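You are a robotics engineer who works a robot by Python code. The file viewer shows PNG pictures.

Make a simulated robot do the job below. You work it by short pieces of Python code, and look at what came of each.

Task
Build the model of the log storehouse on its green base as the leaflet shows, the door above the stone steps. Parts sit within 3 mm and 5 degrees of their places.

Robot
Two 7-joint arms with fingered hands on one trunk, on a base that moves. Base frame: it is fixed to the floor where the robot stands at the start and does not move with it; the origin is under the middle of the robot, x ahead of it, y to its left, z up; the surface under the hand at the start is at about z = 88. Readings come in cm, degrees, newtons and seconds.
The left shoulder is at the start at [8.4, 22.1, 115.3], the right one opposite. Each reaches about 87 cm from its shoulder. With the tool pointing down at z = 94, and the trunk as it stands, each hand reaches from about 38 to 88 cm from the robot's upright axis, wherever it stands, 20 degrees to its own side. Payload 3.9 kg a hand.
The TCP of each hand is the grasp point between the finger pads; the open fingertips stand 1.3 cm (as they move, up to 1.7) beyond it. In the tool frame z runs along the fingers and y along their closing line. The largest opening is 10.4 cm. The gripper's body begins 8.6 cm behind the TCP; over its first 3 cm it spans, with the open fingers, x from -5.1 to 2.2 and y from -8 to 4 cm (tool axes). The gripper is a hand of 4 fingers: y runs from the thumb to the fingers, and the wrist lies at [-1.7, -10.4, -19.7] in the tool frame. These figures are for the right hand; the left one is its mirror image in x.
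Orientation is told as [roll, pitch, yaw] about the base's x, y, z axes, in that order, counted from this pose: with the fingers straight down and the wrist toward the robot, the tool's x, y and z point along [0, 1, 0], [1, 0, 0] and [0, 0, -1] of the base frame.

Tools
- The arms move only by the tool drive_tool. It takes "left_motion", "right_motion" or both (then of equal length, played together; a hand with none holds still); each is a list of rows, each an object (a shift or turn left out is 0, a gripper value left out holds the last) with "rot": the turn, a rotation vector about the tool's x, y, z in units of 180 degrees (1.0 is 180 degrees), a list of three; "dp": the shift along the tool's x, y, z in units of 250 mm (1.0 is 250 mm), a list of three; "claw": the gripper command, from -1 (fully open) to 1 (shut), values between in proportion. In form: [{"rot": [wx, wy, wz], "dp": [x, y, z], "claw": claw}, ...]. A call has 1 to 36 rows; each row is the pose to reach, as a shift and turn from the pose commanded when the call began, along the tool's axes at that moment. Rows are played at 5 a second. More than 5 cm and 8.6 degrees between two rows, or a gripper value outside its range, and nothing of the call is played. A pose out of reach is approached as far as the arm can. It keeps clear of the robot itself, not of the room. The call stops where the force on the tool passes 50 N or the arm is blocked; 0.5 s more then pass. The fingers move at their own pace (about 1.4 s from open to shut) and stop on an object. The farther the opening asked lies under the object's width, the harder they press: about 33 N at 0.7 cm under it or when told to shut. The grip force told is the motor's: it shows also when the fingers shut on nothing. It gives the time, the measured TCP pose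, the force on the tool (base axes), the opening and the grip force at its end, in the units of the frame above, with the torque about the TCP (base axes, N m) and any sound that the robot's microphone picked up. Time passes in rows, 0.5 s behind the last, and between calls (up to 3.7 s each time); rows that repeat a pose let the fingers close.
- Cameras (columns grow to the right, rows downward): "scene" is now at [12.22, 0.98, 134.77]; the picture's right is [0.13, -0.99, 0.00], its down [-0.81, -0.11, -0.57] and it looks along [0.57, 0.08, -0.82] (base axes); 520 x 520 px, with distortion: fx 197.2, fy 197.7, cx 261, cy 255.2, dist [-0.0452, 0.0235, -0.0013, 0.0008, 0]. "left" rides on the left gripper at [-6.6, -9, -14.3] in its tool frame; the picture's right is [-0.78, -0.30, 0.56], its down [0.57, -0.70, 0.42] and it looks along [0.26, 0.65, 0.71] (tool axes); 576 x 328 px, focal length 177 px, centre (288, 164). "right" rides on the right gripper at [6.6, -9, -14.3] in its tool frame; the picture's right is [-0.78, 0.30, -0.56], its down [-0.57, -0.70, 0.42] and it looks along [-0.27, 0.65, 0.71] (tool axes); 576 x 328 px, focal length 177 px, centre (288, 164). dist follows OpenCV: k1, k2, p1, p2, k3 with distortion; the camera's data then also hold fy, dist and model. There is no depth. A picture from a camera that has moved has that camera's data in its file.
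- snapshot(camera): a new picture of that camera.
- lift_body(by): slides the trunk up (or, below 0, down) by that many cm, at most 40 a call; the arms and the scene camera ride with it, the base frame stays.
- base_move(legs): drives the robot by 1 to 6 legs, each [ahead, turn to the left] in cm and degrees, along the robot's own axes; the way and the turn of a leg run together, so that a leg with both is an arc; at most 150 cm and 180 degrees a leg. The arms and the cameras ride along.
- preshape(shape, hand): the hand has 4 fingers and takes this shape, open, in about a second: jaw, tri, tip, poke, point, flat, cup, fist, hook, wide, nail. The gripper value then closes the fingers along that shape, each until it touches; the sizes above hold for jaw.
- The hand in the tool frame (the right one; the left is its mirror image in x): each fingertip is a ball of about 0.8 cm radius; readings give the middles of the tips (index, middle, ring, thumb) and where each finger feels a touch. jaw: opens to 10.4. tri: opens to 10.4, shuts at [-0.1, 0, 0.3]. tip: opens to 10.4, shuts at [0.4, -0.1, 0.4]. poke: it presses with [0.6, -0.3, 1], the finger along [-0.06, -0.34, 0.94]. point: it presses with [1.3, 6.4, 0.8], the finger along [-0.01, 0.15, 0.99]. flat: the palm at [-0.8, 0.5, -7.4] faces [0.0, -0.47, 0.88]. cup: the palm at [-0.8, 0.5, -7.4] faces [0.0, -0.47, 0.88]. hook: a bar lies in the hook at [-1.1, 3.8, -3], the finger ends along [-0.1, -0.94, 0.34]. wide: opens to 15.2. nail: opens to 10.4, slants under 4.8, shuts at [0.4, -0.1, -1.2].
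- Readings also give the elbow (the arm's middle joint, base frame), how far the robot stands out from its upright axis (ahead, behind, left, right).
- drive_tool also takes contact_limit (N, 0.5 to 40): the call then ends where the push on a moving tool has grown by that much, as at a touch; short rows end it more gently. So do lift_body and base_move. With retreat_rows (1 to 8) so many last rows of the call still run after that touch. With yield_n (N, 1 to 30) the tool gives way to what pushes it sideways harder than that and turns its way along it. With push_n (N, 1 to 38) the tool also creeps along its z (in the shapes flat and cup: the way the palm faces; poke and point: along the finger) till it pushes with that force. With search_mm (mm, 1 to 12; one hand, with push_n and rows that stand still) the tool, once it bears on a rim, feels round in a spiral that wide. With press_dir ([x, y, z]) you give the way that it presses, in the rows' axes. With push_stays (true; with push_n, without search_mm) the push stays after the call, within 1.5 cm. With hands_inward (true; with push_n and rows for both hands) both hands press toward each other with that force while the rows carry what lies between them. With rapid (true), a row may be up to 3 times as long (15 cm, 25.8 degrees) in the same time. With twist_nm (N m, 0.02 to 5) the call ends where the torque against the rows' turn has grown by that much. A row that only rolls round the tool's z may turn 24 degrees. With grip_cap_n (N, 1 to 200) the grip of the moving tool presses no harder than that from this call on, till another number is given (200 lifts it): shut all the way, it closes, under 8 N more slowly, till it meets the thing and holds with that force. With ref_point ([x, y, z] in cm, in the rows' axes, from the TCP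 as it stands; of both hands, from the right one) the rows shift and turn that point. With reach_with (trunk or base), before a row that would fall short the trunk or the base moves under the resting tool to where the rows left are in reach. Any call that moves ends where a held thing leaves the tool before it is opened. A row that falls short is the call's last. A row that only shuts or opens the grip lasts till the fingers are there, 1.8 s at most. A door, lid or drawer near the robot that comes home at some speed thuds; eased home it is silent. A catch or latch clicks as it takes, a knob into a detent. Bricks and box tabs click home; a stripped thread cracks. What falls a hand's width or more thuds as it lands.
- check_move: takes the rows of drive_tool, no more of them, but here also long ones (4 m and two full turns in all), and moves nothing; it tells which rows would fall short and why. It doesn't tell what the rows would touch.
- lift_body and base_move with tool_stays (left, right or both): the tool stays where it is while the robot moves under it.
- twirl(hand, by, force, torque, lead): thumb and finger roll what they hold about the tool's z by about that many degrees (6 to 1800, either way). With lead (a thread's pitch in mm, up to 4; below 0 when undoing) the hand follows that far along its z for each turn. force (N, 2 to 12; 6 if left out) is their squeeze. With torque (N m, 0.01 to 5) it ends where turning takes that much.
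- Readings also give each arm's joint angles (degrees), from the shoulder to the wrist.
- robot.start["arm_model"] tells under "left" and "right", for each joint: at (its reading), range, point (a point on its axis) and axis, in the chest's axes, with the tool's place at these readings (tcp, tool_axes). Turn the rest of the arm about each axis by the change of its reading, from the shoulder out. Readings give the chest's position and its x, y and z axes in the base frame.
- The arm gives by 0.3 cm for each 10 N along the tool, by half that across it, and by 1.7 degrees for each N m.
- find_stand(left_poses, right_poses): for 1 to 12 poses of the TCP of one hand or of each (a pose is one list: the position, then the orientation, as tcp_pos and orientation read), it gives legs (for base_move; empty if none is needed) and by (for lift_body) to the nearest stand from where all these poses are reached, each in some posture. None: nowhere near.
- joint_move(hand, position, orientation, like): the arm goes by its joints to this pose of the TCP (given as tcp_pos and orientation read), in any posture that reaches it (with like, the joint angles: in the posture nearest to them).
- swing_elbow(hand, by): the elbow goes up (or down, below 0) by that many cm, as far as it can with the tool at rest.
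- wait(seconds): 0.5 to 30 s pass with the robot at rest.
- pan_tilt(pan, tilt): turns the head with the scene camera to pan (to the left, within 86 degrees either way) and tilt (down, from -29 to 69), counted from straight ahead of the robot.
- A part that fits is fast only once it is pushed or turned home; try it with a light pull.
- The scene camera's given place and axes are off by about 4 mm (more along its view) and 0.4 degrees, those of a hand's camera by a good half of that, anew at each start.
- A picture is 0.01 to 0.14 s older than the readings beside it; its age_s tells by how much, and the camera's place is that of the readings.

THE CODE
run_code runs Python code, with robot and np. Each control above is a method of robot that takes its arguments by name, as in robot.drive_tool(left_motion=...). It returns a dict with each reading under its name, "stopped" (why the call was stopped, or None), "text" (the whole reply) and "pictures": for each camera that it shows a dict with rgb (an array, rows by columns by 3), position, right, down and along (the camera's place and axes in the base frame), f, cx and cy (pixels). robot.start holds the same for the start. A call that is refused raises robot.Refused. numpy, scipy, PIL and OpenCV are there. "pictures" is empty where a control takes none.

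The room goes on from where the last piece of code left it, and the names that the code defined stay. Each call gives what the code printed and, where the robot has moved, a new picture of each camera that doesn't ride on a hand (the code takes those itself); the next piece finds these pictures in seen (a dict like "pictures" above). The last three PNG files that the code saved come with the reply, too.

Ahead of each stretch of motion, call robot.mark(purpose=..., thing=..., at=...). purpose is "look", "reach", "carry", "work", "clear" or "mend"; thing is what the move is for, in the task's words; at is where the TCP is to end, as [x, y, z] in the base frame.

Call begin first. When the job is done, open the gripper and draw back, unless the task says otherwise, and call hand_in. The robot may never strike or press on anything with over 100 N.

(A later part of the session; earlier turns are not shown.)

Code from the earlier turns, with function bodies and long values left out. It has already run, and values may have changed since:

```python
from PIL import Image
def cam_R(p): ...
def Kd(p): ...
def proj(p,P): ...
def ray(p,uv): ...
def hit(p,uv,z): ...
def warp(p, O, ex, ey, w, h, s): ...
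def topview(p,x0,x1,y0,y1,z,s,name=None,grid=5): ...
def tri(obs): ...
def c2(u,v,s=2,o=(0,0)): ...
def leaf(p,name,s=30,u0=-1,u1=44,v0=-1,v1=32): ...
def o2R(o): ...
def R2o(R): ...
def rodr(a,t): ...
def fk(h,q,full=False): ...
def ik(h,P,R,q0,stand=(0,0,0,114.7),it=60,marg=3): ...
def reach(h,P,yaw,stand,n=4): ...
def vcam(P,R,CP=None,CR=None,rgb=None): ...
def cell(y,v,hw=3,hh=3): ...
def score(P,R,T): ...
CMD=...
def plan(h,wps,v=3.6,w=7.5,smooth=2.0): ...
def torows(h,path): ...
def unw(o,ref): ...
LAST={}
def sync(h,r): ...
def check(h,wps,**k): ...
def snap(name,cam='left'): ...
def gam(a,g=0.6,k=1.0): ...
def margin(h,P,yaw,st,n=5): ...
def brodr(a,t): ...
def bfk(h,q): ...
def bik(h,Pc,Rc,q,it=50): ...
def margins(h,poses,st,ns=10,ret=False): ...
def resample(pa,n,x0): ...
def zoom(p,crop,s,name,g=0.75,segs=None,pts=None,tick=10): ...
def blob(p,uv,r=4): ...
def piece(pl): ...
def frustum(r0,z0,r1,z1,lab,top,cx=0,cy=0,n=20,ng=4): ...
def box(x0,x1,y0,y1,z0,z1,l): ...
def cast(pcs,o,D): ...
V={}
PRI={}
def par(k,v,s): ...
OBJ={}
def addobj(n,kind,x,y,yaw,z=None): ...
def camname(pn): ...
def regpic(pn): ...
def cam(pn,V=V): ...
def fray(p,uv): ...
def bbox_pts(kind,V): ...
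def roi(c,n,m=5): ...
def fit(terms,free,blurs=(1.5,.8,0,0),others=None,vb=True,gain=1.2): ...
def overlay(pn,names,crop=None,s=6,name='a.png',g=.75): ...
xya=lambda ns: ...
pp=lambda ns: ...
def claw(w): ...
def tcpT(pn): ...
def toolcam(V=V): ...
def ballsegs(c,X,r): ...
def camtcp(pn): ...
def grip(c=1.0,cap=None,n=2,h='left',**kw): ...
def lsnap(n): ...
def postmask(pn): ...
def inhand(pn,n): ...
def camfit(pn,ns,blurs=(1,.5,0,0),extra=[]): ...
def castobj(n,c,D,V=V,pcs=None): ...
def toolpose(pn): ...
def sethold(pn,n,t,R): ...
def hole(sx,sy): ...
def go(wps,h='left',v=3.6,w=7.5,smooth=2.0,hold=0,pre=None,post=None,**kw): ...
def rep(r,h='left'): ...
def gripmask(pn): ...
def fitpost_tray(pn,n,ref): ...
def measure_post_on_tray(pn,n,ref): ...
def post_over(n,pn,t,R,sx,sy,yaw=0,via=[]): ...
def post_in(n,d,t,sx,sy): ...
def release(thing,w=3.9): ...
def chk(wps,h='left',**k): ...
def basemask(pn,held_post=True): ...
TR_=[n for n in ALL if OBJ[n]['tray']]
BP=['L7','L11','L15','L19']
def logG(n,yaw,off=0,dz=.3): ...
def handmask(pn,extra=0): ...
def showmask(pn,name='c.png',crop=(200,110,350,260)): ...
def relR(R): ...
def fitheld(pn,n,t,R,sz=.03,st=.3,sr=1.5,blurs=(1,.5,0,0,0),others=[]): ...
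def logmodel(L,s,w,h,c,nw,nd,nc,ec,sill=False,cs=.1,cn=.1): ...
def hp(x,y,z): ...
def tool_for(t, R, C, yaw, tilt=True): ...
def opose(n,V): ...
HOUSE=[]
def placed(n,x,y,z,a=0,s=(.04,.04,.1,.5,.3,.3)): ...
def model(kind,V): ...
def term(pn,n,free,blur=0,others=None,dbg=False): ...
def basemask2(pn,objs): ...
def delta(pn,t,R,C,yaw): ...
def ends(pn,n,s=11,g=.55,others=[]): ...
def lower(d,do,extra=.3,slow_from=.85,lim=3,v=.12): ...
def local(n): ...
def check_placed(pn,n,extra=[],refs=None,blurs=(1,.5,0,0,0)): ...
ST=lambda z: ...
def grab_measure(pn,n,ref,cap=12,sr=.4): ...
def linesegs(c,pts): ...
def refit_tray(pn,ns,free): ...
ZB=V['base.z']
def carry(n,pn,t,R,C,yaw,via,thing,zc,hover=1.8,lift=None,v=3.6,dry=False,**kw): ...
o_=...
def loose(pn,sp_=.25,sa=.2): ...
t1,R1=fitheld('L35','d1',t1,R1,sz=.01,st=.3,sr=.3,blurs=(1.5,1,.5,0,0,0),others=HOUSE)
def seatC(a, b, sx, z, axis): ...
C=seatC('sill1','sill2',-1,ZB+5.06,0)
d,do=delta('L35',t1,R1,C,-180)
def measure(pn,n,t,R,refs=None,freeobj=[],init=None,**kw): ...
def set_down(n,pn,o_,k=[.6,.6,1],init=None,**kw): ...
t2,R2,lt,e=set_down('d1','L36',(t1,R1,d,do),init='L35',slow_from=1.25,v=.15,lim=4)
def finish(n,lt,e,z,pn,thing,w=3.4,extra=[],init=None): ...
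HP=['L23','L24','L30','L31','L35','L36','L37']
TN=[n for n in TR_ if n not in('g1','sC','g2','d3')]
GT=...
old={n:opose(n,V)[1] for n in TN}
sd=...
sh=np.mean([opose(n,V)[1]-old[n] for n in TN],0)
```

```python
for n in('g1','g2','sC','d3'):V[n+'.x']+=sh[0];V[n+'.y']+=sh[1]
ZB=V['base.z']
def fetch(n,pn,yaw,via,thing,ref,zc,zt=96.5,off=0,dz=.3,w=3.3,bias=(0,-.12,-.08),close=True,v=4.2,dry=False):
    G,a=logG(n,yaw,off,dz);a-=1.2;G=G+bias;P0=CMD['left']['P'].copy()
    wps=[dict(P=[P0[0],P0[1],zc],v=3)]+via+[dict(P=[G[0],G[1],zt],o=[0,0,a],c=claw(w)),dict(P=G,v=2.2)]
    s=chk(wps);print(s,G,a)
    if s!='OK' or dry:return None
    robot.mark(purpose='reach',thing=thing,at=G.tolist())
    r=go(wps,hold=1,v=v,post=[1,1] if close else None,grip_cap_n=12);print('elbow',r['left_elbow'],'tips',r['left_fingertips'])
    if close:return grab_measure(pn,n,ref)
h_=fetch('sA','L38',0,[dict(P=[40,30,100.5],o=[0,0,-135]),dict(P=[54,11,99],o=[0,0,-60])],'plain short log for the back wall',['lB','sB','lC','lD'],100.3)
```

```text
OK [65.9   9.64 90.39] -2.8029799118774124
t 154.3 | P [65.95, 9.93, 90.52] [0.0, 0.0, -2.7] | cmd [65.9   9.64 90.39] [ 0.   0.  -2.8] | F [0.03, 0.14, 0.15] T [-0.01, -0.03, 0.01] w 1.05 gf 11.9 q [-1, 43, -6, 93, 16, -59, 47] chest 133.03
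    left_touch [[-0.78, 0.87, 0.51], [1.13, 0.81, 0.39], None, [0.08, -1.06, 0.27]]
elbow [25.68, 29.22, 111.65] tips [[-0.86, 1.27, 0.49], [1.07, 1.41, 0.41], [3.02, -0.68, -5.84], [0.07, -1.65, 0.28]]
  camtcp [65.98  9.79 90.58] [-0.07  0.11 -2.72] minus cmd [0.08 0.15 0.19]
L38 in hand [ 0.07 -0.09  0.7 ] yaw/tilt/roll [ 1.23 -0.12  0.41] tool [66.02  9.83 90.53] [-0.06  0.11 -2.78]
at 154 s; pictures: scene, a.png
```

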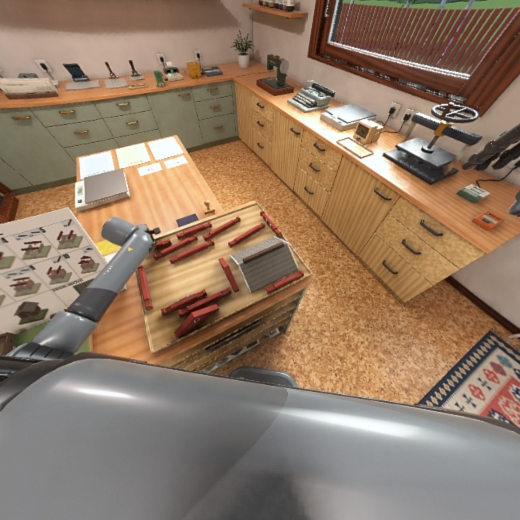

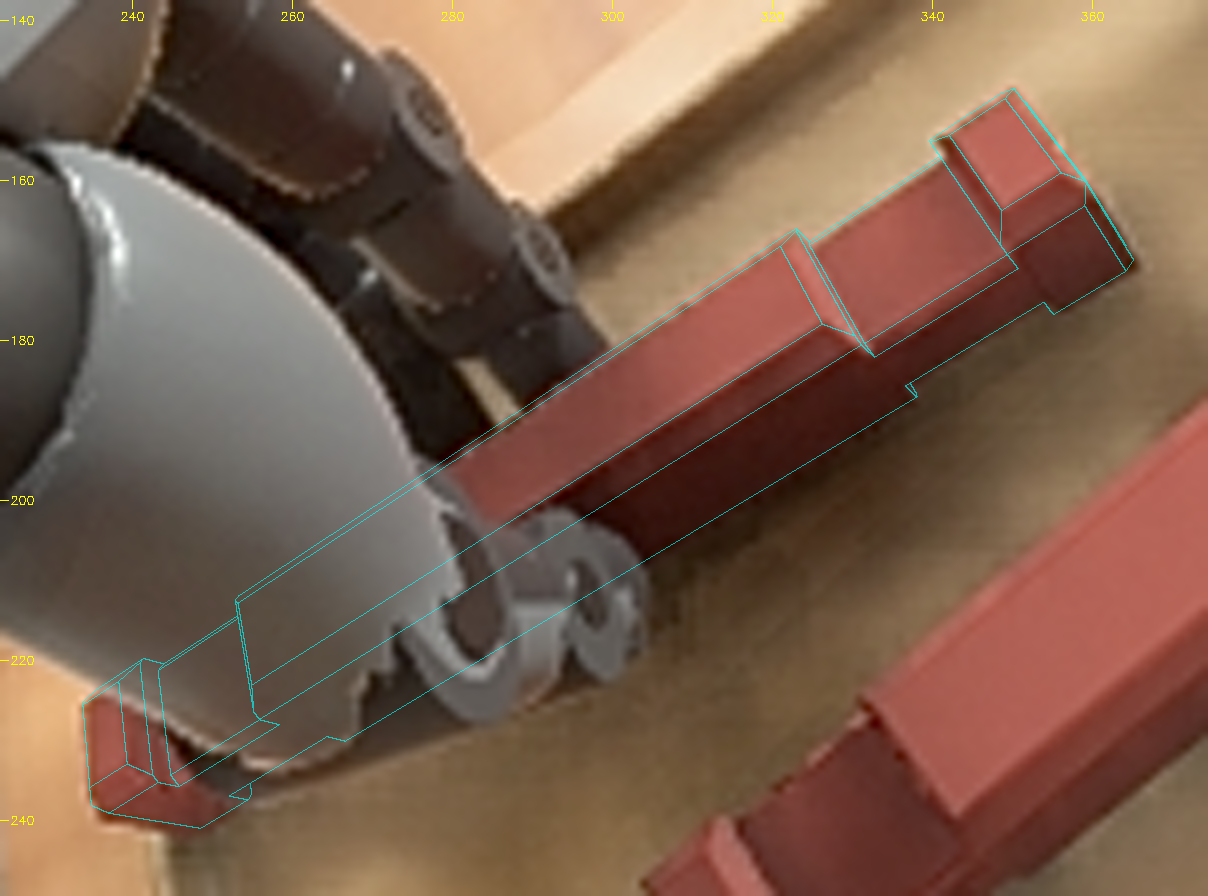

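```python
t,R=h_;C=seatC('sill1','sill2',1,ZB+5.04,0)
for k in xya(['sill1','sill2']):PRI[k]=(V[k],.12 if k[-1]!='a' else 1.5)
o_=carry('sA','L39',t,R,C,0,[dict(P=[50,11,99.5]),dict(P=[47.5,24,100])],'plain short log onto the back wall',100,hover=1.9,lift=95.5,freeobj=xya(['sill1','sill2']))
local('sill1');local('sill2');C=seatC('sill1','sill2',1,ZB+5.04,0);t1,R1=o_[:2];d,do=delta('L39',t1,R1,C,0)
Image.fromarray(ends('L39','sA',others=HOUSE)).save('b.png');overlay('L39',['base']+HOUSE+['sA'],(150,100,576,328),3,'c.png');
```

```text
notches [47.24 50.61] [47.18 39.31] span 11.30 z 94.39
OK
t 158.6 | P [47.3, 45.03, 98.16] [0.0, -0.3, 1.3] | cmd [47.31 44.89 98.19] [-0.1  0.   1.1] | F [-0.3, -0.4, 0.0] T [0.01, -0.03, 0.02] w 0.88 gf 12.0 q [-50, 29, 47, 114, 53, -56, 3] chest 133.18
    left_touch [[-0.83, 0.75, 0.48], [1.09, 0.76, 0.4], None, [0.03, -0.95, 0.41]]
elbow [2.52, 38.2, 117.85] tips [[-0.86, 1.27, 0.49], [1.07, 1.41, 0.41], [3.05, -0.38, -6.51], [0.03, -1.59, 0.33]]
  camtcp [47.36 45.08 98.14] [ 0.04 -0.26  1.13] minus cmd [ 0.05  0.19 -0.06]
camcorr [ 0.01 -0.05 -0.02  0.04  0.04 -0.02]
L39 in hand [ 0.05 -0.18  0.69] yaw/tilt/roll [ 1.2  -0.47  0.61] tool [47.39 45.02 98.16] [-0.01 -0.27  1.11]
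delta [ 0.01 -0.11 -1.88] dori [-0.46  0.27 -0.01]
sill1 on base [0.07 5.52 3.84] rpy [ 0.38 -0.    0.92]
sill2 on base [-0.03 -5.52  3.86] rpy [0.68 0.09 0.44]
notches [47.23 50.42] [47.11 39.33] span 11.10 z 94.39
delta [-0.04 -0.19 -1.88] dori [-0.46  0.27 -0.01]
at 159 s; pictures: scene, a.png, b.png, c.png
```

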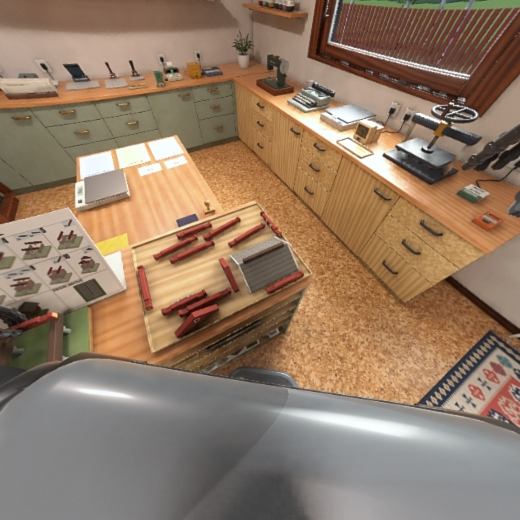

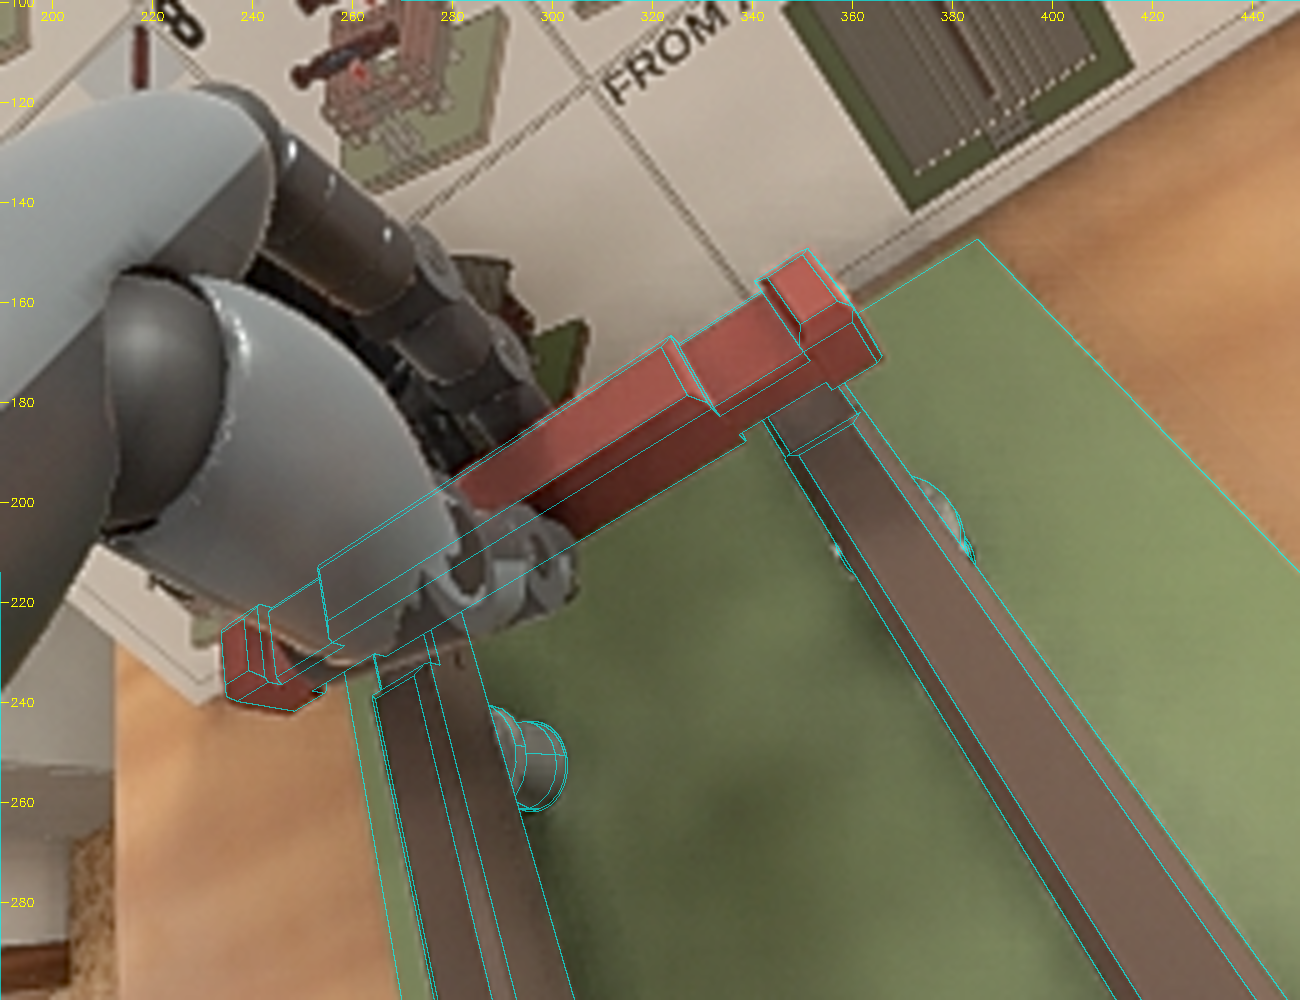

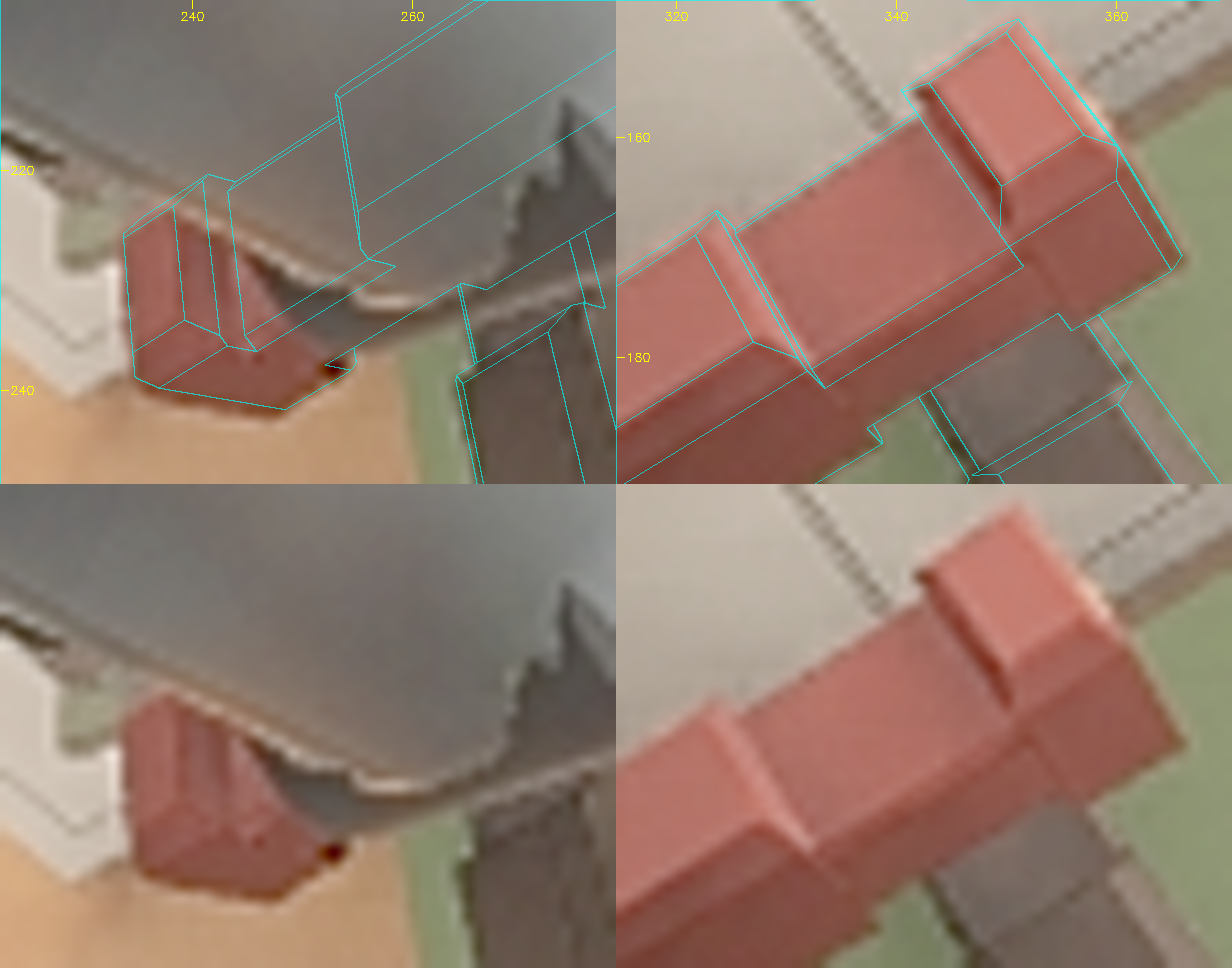

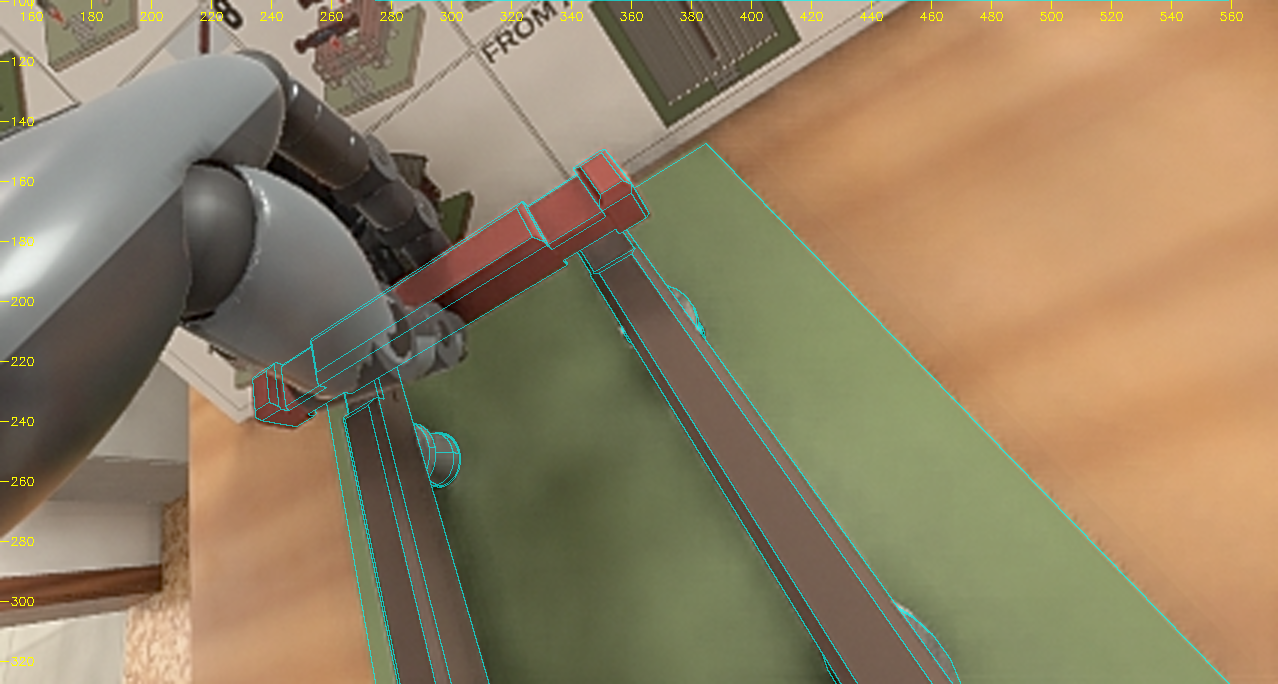

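```python
do[2]-=.3
t2,R2,lt,e=set_down('sA','L40',(t1,R1,d,do),init='L39',slow_from=1.25,v=.15,lim=4)
```

```text
t 161.6 | P [47.17, 44.87, 96.26] [-0.3, -0.3, 0.9] | cmd [47.27 44.7  96.01] [-0.4  0.2  0.8] | F [0.2, 1.0, 2.9] T [-0.03, 0.02, 0.01] w 0.92 gf 11.8 q [-49, 29, 45, 112, 53, -54, 1] chest 133.18
    left_touch [[-0.83, 0.81, 0.53], [1.06, 0.77, 0.42], None, [0.13, -1.0, 0.18]]
height above seat -0.3
tips [[-0.86, 1.27, 0.49], [1.07, 1.41, 0.41], [3.05, -0.38, -6.51], [0.06, -1.58, 0.32]]
  camtcp [47.27 44.74 96.25] [-0.44 -0.17  0.73] minus cmd [0.   0.04 0.24]
camcorr [-0.03  0.02  0.19 -0.    0.01 -0.07]
L40 in hand [ 0.06 -0.18  0.65] yaw/tilt/roll [ 1.01 -0.87  0.96] tool [47.39 44.82 96.12] [-0.5  -0.18  0.78]
sA on base [7.06 0.08 4.92] rpy [ 0.78 -0.38 89.87]
at 162 s; pictures: scene, a.png, b.png
```

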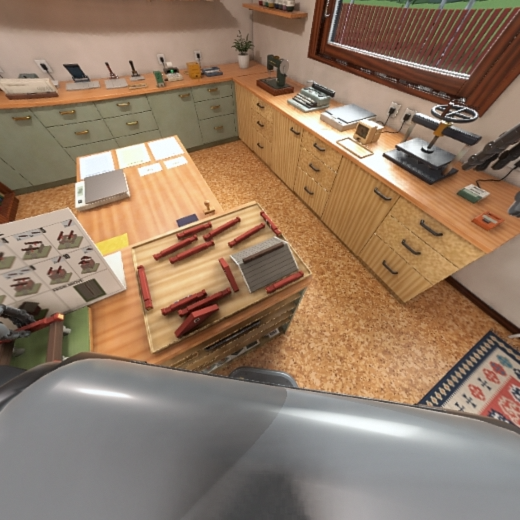

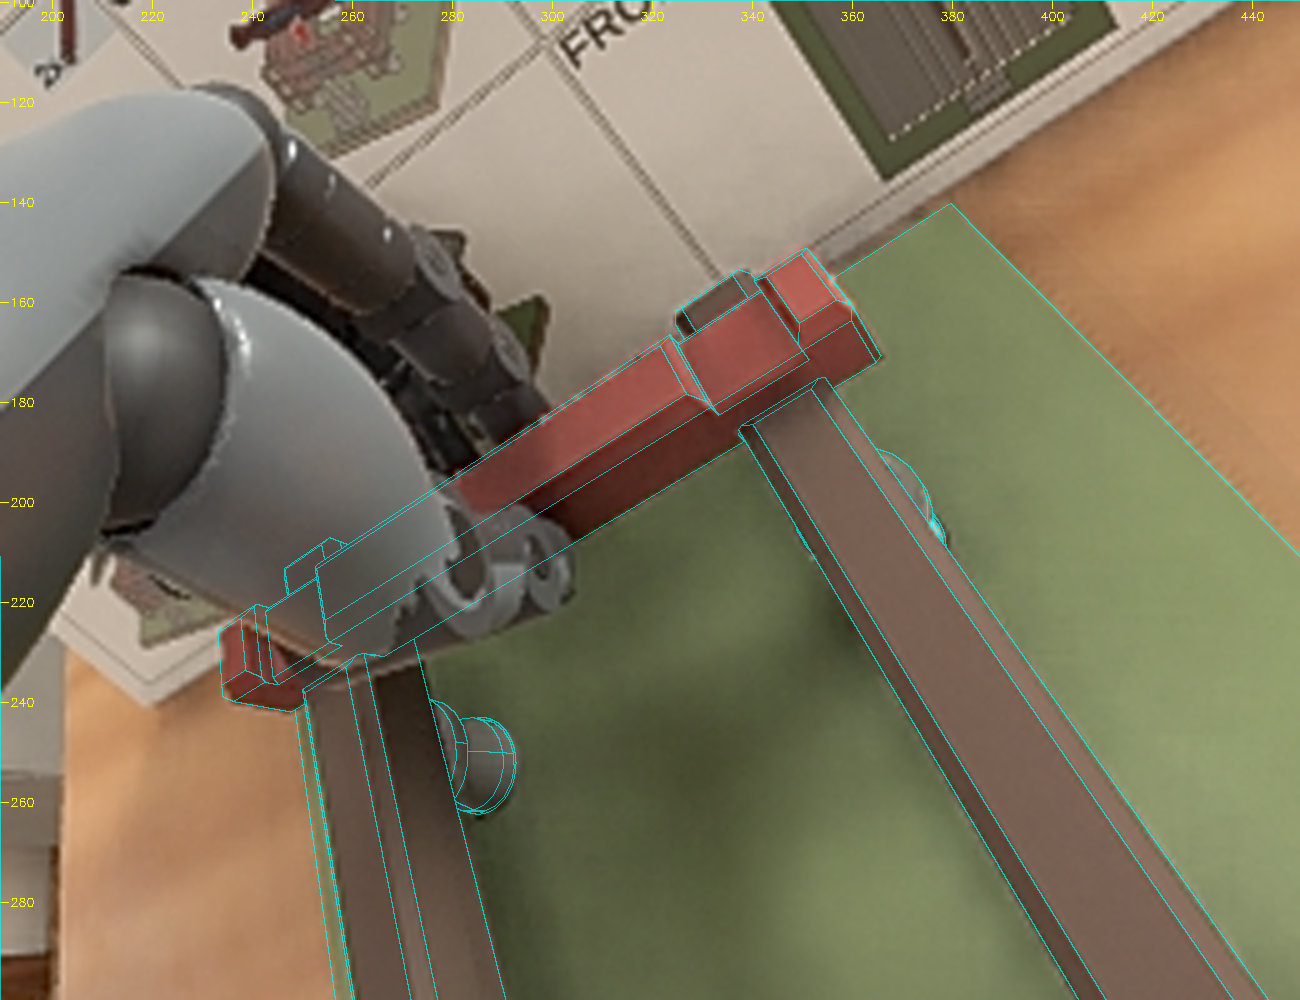

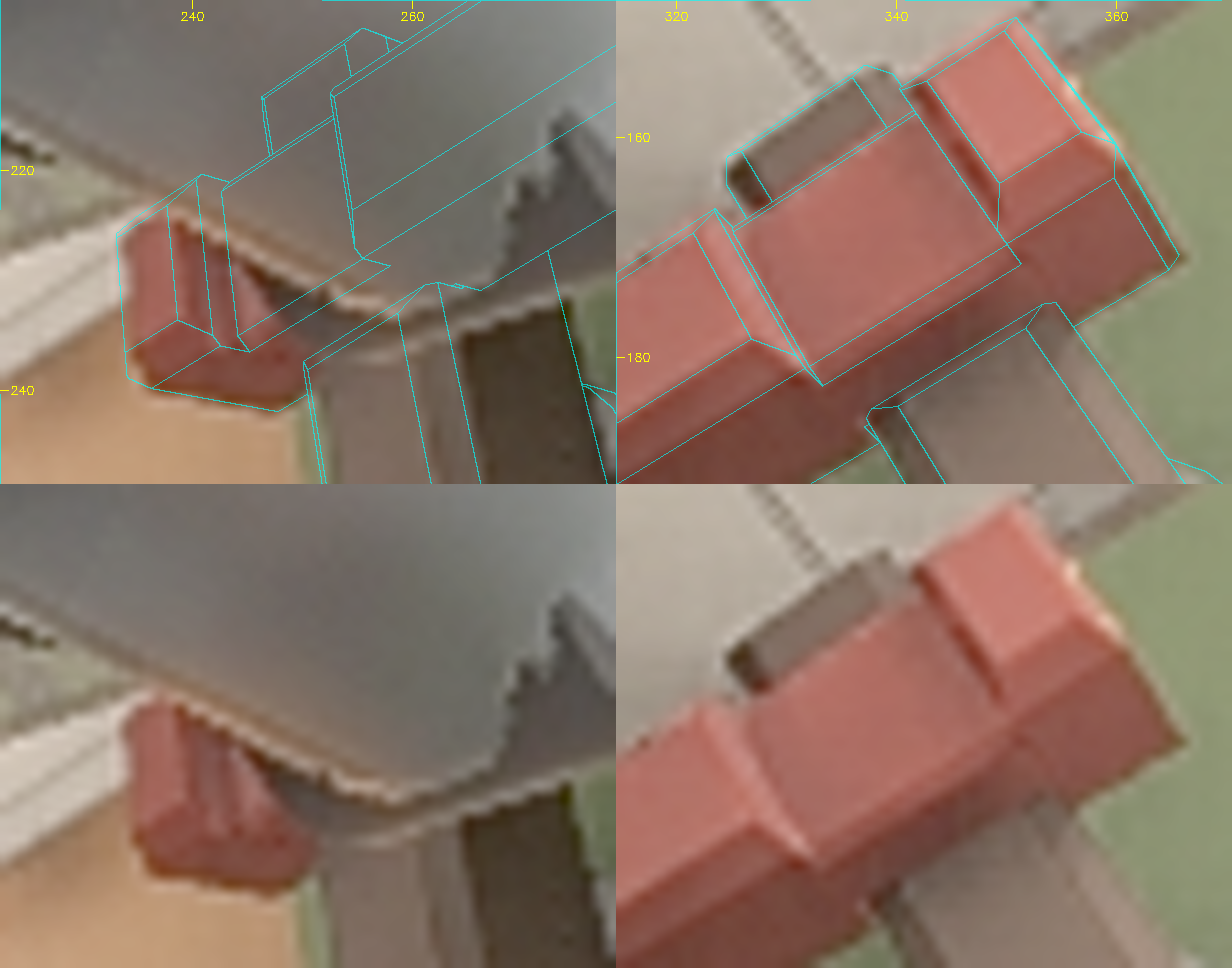

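```python
finish('sA',lt,e,5.02,'L41','plain short log',extra=xya(['sill1','sill2'])+['sill2.p','sill1.p'],init='L40')
overlay('L41',['base']+HOUSE,(150,100,576,328),3,'c.png');
for n in TR_:print(n,opose(n,V)[1],round(V[n+'.a'],2))
```

```text
t 163.1 | P [47.24, 44.84, 96.01] [-0.3, 0.0, 0.7] | cmd [47.27 44.7  96.01] [-0.4  0.2  0.8] | F [0.05, 0.07, 1.34] T [0.04, 0.0, 0.01] w 3.43 gf 0.1 q [-48, 29, 45, 112, 53, -54, 1] chest 133.18
  camtcp [47.26 44.73 95.97] [-0.4  -0.02  0.8 ] minus cmd [-0.01  0.03 -0.04]
sA on base [6.99 0.1  5.11] rpy [-0.23 -0.13 89.65]
sill1 on base [0.1  5.54 3.84] rpy [0.38 0.   3.77]
sill2 on base [-0.05 -5.52  3.86] rpy [0.68 0.04 0.35]
lA [49.62 15.73 89.82] -0.44
lB [61.41  1.3  89.82] -82.74
lC [56.24 -3.85 89.82] -87.02
lD [ 61.94 -18.79  89.82] -79.01
lE [ 53.76 -26.55  89.82] -79.54
lF [34.06 -1.51 89.82] 90.37
sB [66.47 -7.92 89.82] 89.91
d2 [ 54.77 -38.26  89.82] 0.48
d3 [37.31  4.8  89.82] 90.9
sC [ 27.68 -28.36  89.82] 89.46
g1 [29.62  3.25 88.65] 99.58
g2 [ 40.42 -12.22  88.65] -0.3
at 163 s; pictures: scene, a.png, c.png
```

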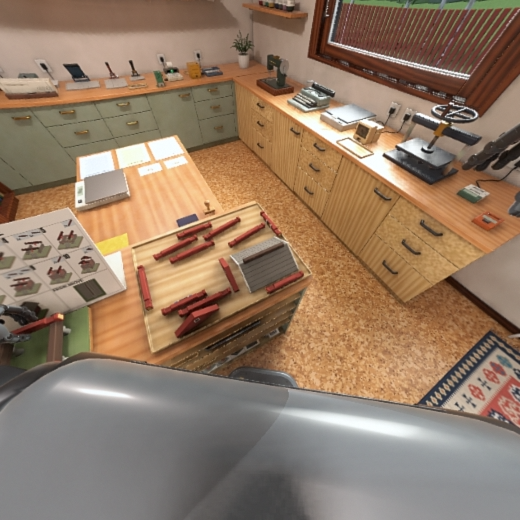

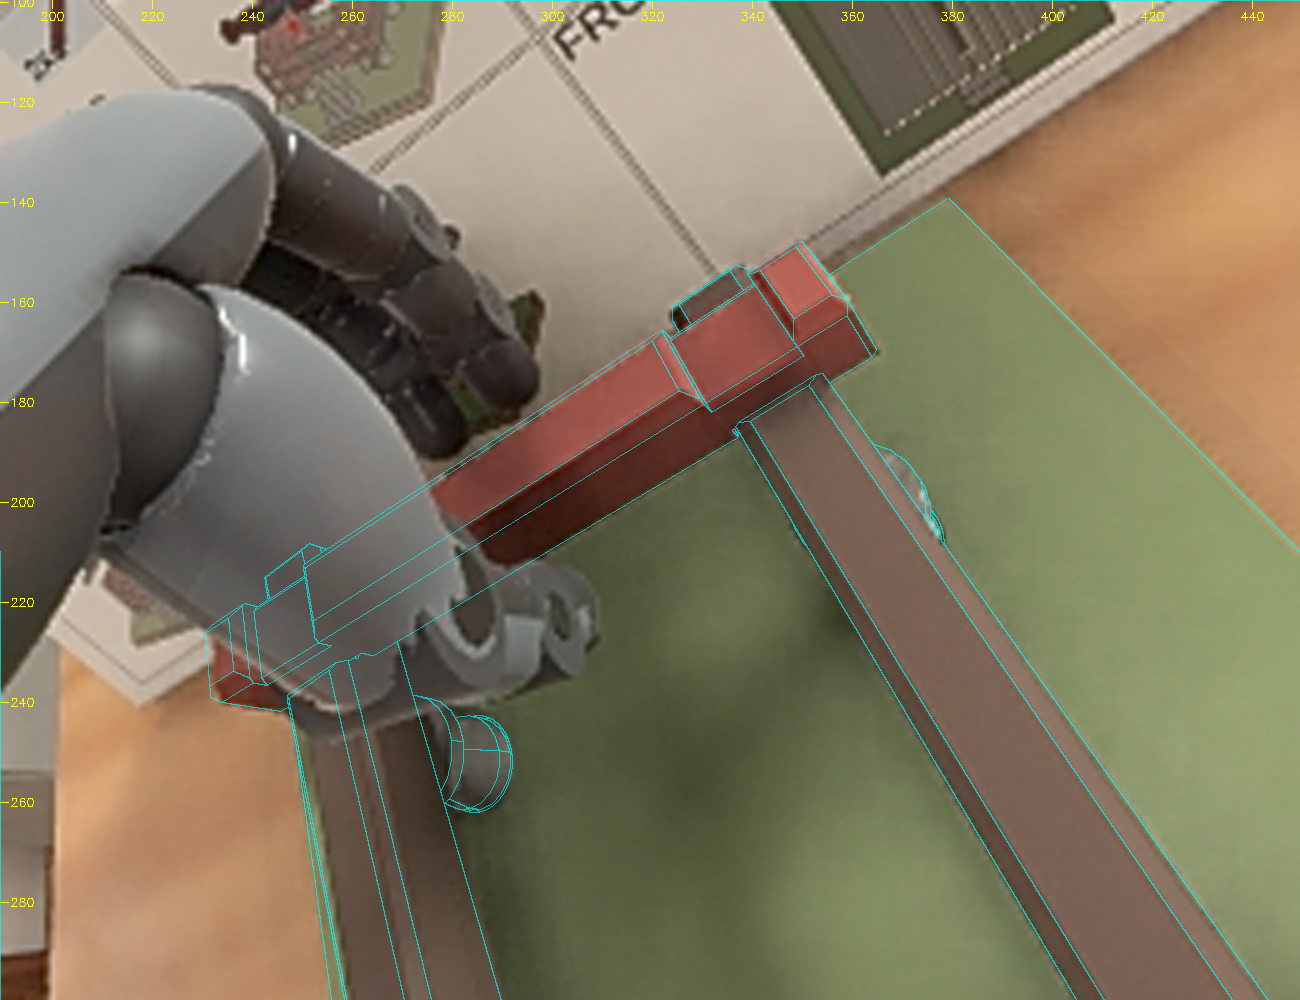

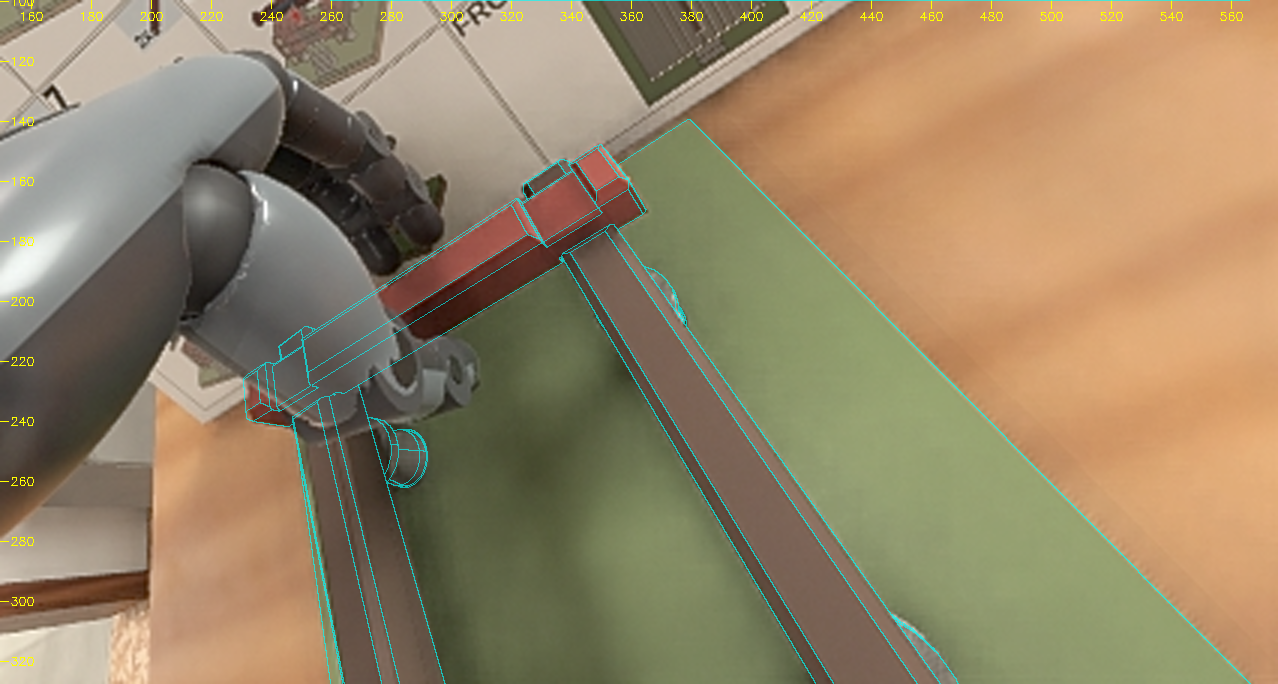

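```python
placed('sill1',.03,5.51,3.84,.5);placed('sill2',-.02,-5.51,3.84,.4);placed('sA',7.02,.06,5.04,89.9);placed('d1',-6.98,-.06,5.04,90.1)
_fit0=fit
def fit(terms,free,blurs=(1.5,.8,0,0),others=None,vb=True,gain=1.2):
    for i,b in enumerate(blurs): sd=_fit0(terms,free,(b,),others,vb,gain if i<len(blurs)-1 and b>0 else min(gain,1.15))
    return sd
h_=fetch('lE','L42',0,[dict(P=[48,20,100.5])],'long red log',['lD','d2','sB','lC'],100.5,zt=97.5)
```

```text
OK [ 53.73 -26.8   90.39] 9.263279525359412
t 169.8 | P [53.86, -26.79, 90.46] [-0.1, -0.2, 9.5] | cmd [ 53.73 -26.8   90.39] [0.  0.  9.3] | F [0.01, -0.23, 0.03] T [0.02, -0.04, 0.01] w 1.12 gf 12.1 q [35, 12, -40, 67, -6, -84, 89] chest 133.13
    left_touch [[-0.78, 0.67, 0.5], [1.07, 0.77, 0.37], None, [0.1, -1.04, 0.25]]
elbow [28.94, 5.0, 110.99] tips [[-0.84, 1.32, 0.42], [1.12, 1.3, 0.38], [2.97, -0.75, -5.8], [0.04, -1.69, 0.32]]
  camtcp [ 53.89 -26.83  90.33] [-0.26 -0.17  9.47] minus cmd [ 0.16 -0.03 -0.07]
L42 in hand [ 0.2  -0.21  0.55] yaw/tilt/roll [-1.15 -0.33  0.35] tool [ 53.89 -26.74  90.39] [-0.22 -0.09  9.42]
at 170 s; pictures: scene, a.png
```

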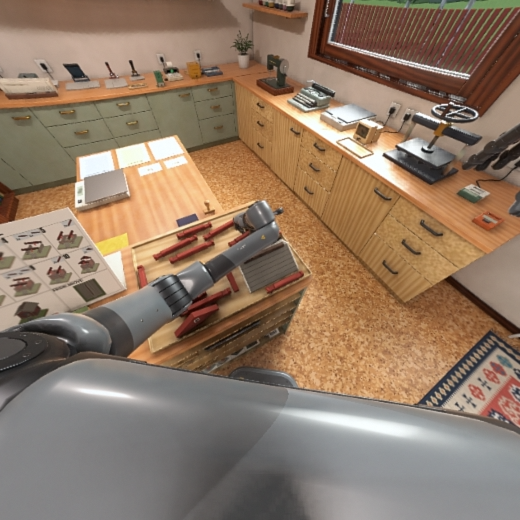

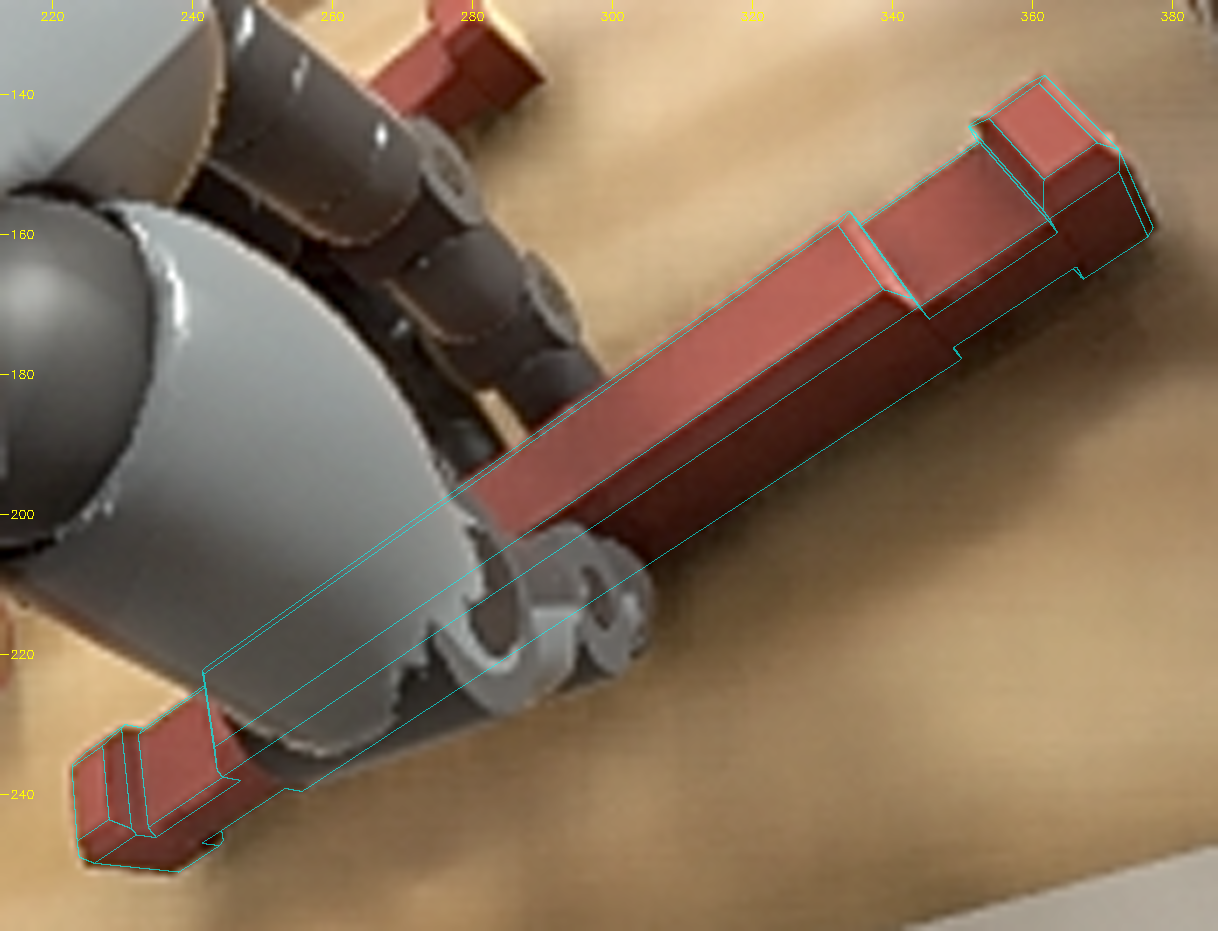

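```python
t,R=h_;C=seatC('d1','sA',1,ZB+6.24,1)
o_=carry('lE','L43',t,R,C,-90,[dict(P=[48,12,101],o=[0,0,-45])],'long red log onto the left wall',101.5,hover=1.9,lift=97,v=4.2)
Image.fromarray(ends('L43','lE',others=HOUSE)).save('b.png')
```

```text
notches [33.17 50.26] [47.19 50.36] span 14.02 z 95.59
OK
t 175.1 | P [39.89, 50.38, 99.03] [-0.2, 0.0, -90.8] | cmd [39.98 50.1  99.24] [ -0.3   0.  -91.3] | F [0.3, -0.5, -0.9] T [0.01, 0.01, 0.0] w 1.09 gf 12.4 q [-46, 52, 54, 77, 103, -102, -105] chest 133.1
    left_touch [[-0.83, 0.69, 0.36], [1.11, 0.7, 0.37], None, [-0.04, -1.17, 0.34]]
elbow [11.91, 42.81, 123.08] tips [[-0.84, 1.32, 0.42], [1.1, 1.23, 0.36], [3.01, -0.42, -6.47], [0.04, -1.69, 0.32]]
  camtcp [39.95 49.95 99.21] [ -0.25   0.05 -90.73] minus cmd [-0.03 -0.15 -0.03]
camcorr [ 0.15  0.11  0.16  0.08 -0.11  0.11]
L43 in hand [ 0.22 -0.24  0.56] yaw/tilt/roll [-1.6  -0.15  0.47] tool [39.96 49.93 99.  ] [ -0.13  -0.05 -90.81]
delta [-0.    0.14 -1.65] dori [-0.02  0.05 -0.9 ]
at 175 s; pictures: scene, a.png, b.png
```

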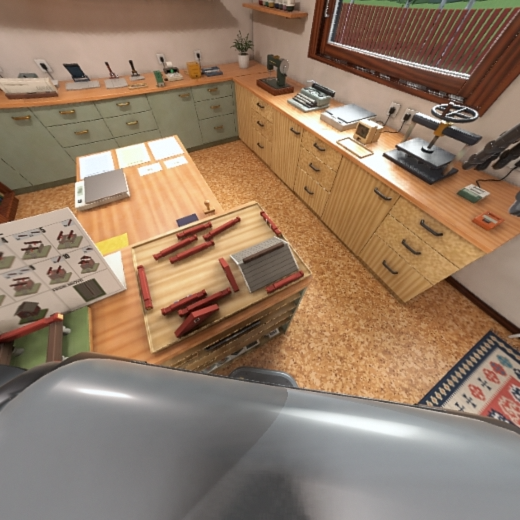

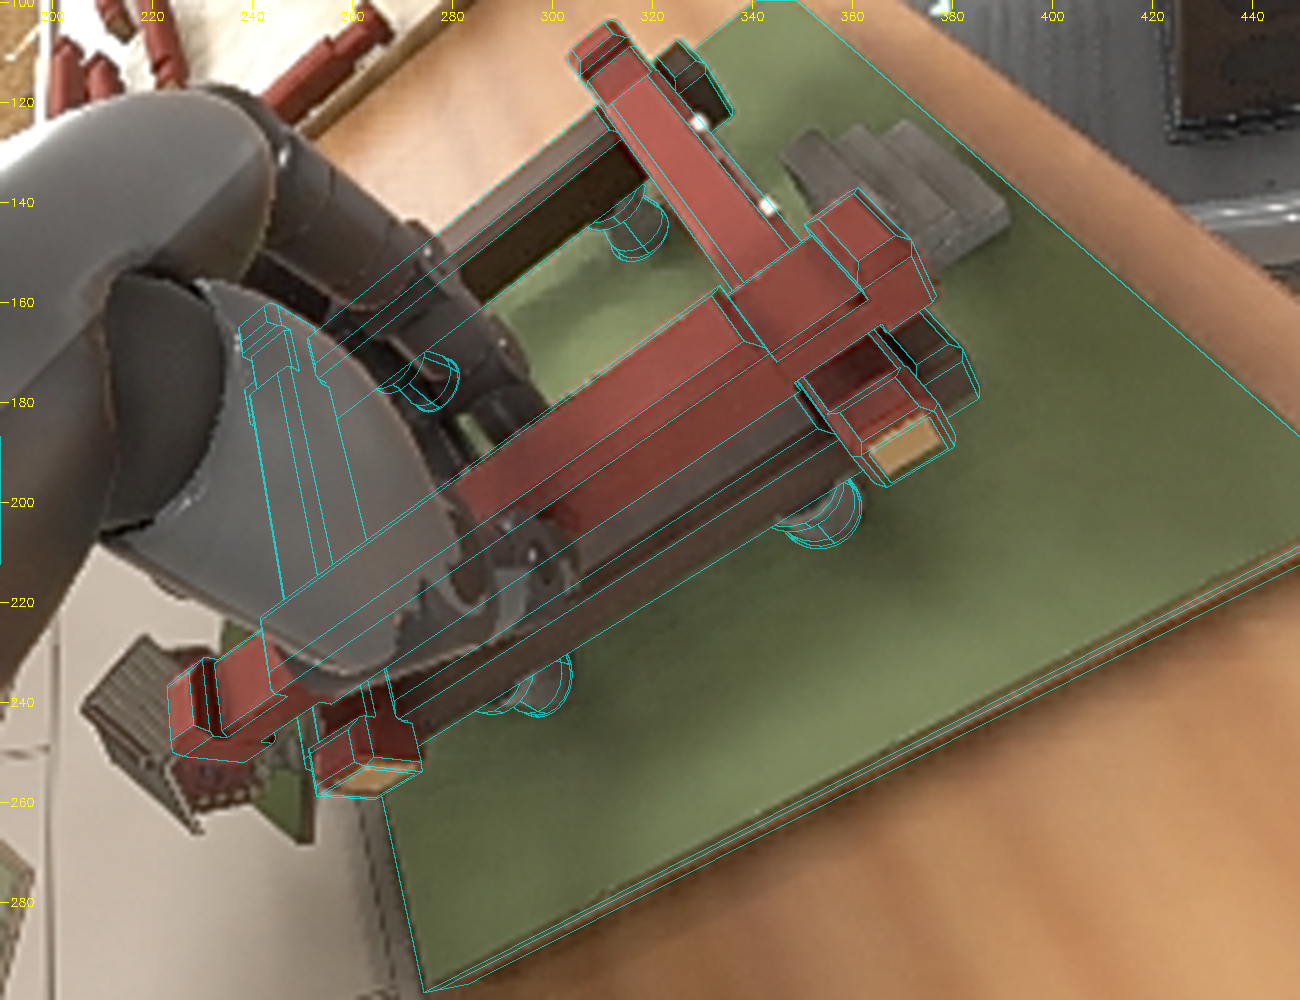

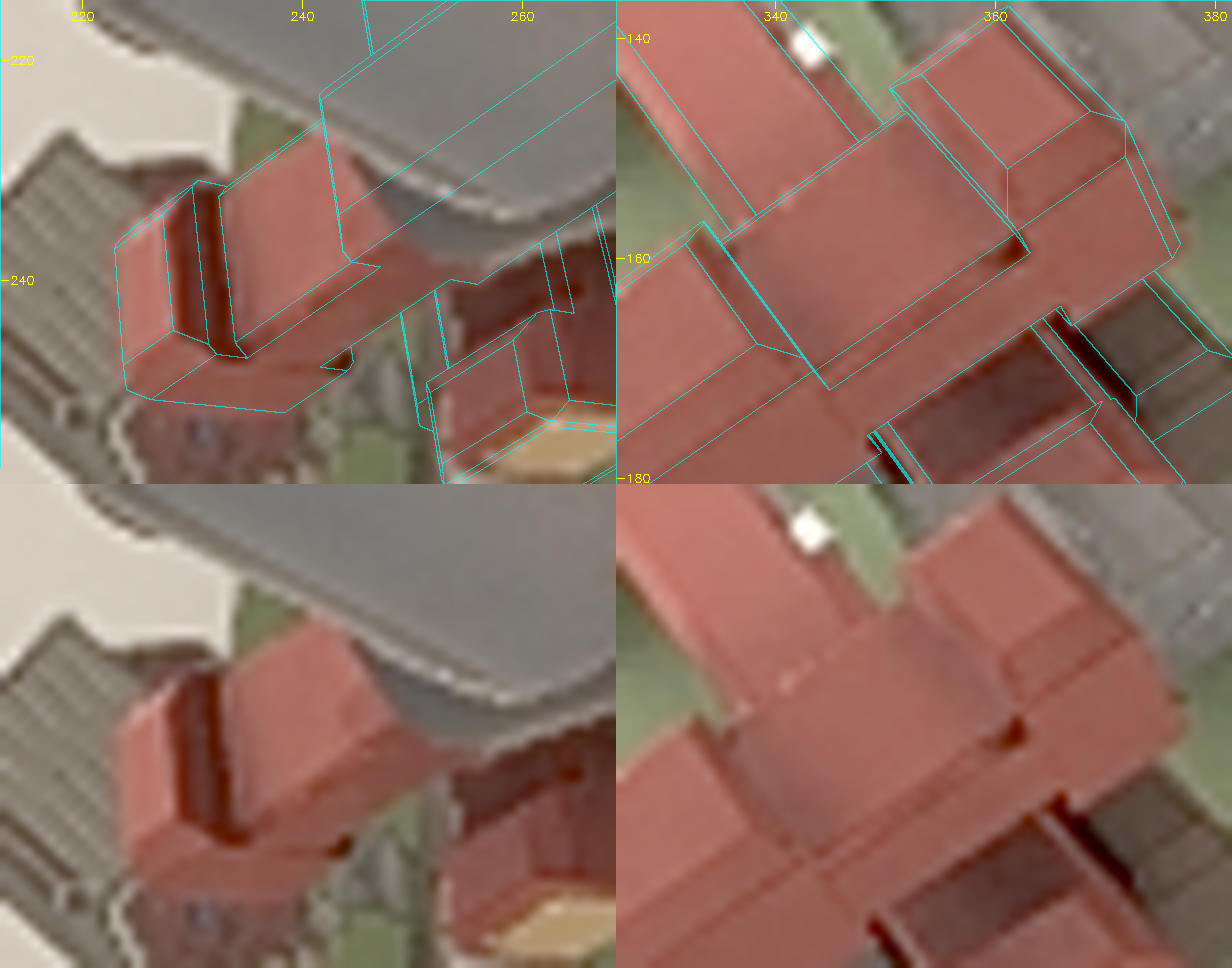

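```python
t1,R1,d,do=o_;do=do+[0,0,.3]
t2,R2,lt,e=set_down('lE','L44',(t1,R1,d,do),init='L43',slow_from=1.15,v=.15,lim=3.5)
```

```text
t 178.0 | P [39.91, 50.42, 97.51] [-0.2, 0.0, -91.8] | cmd [39.98 50.23 97.51] [ -0.3   0.  -91.8] | F [0.2, -0.4, 0.5] T [0.02, 0.03, 0.0] w 1.1 gf 12.3 q [-44, 52, 52, 74, 101, -102, -107] chest 133.09
   STOP: stopped in row 12 (left hand): the force on the tool changed by as much as was asked; the commanded pose now lies on the row's line, as far along as the tool got
    left_touch [[-0.79, 0.68, 0.41], [1.12, 0.69, 0.44], None, [0.01, -1.1, 0.17]]
height above seat -0.08
tips [[-0.81, 1.24, 0.45], [1.1, 1.23, 0.36], [3.01, -0.42, -6.47], [0.04, -1.69, 0.32]]
  camtcp [40.08 50.25 97.74] [ -0.24   0.01 -91.73] minus cmd [0.11 0.01 0.23]
camcorr [ 0.19  0.05  0.05  0.11 -0.17  0.17]
L44 in hand [ 0.2  -0.27  0.55] yaw/tilt/roll [-1.51  1.71  1.29] tool [40.01 50.26 97.62] [ -0.04  -0.13 -91.85]
lE on base [0.06 5.71 6.52] rpy [ -1.21  -1.76 179.76]
at 178 s; pictures: scene, a.png, b.png
```

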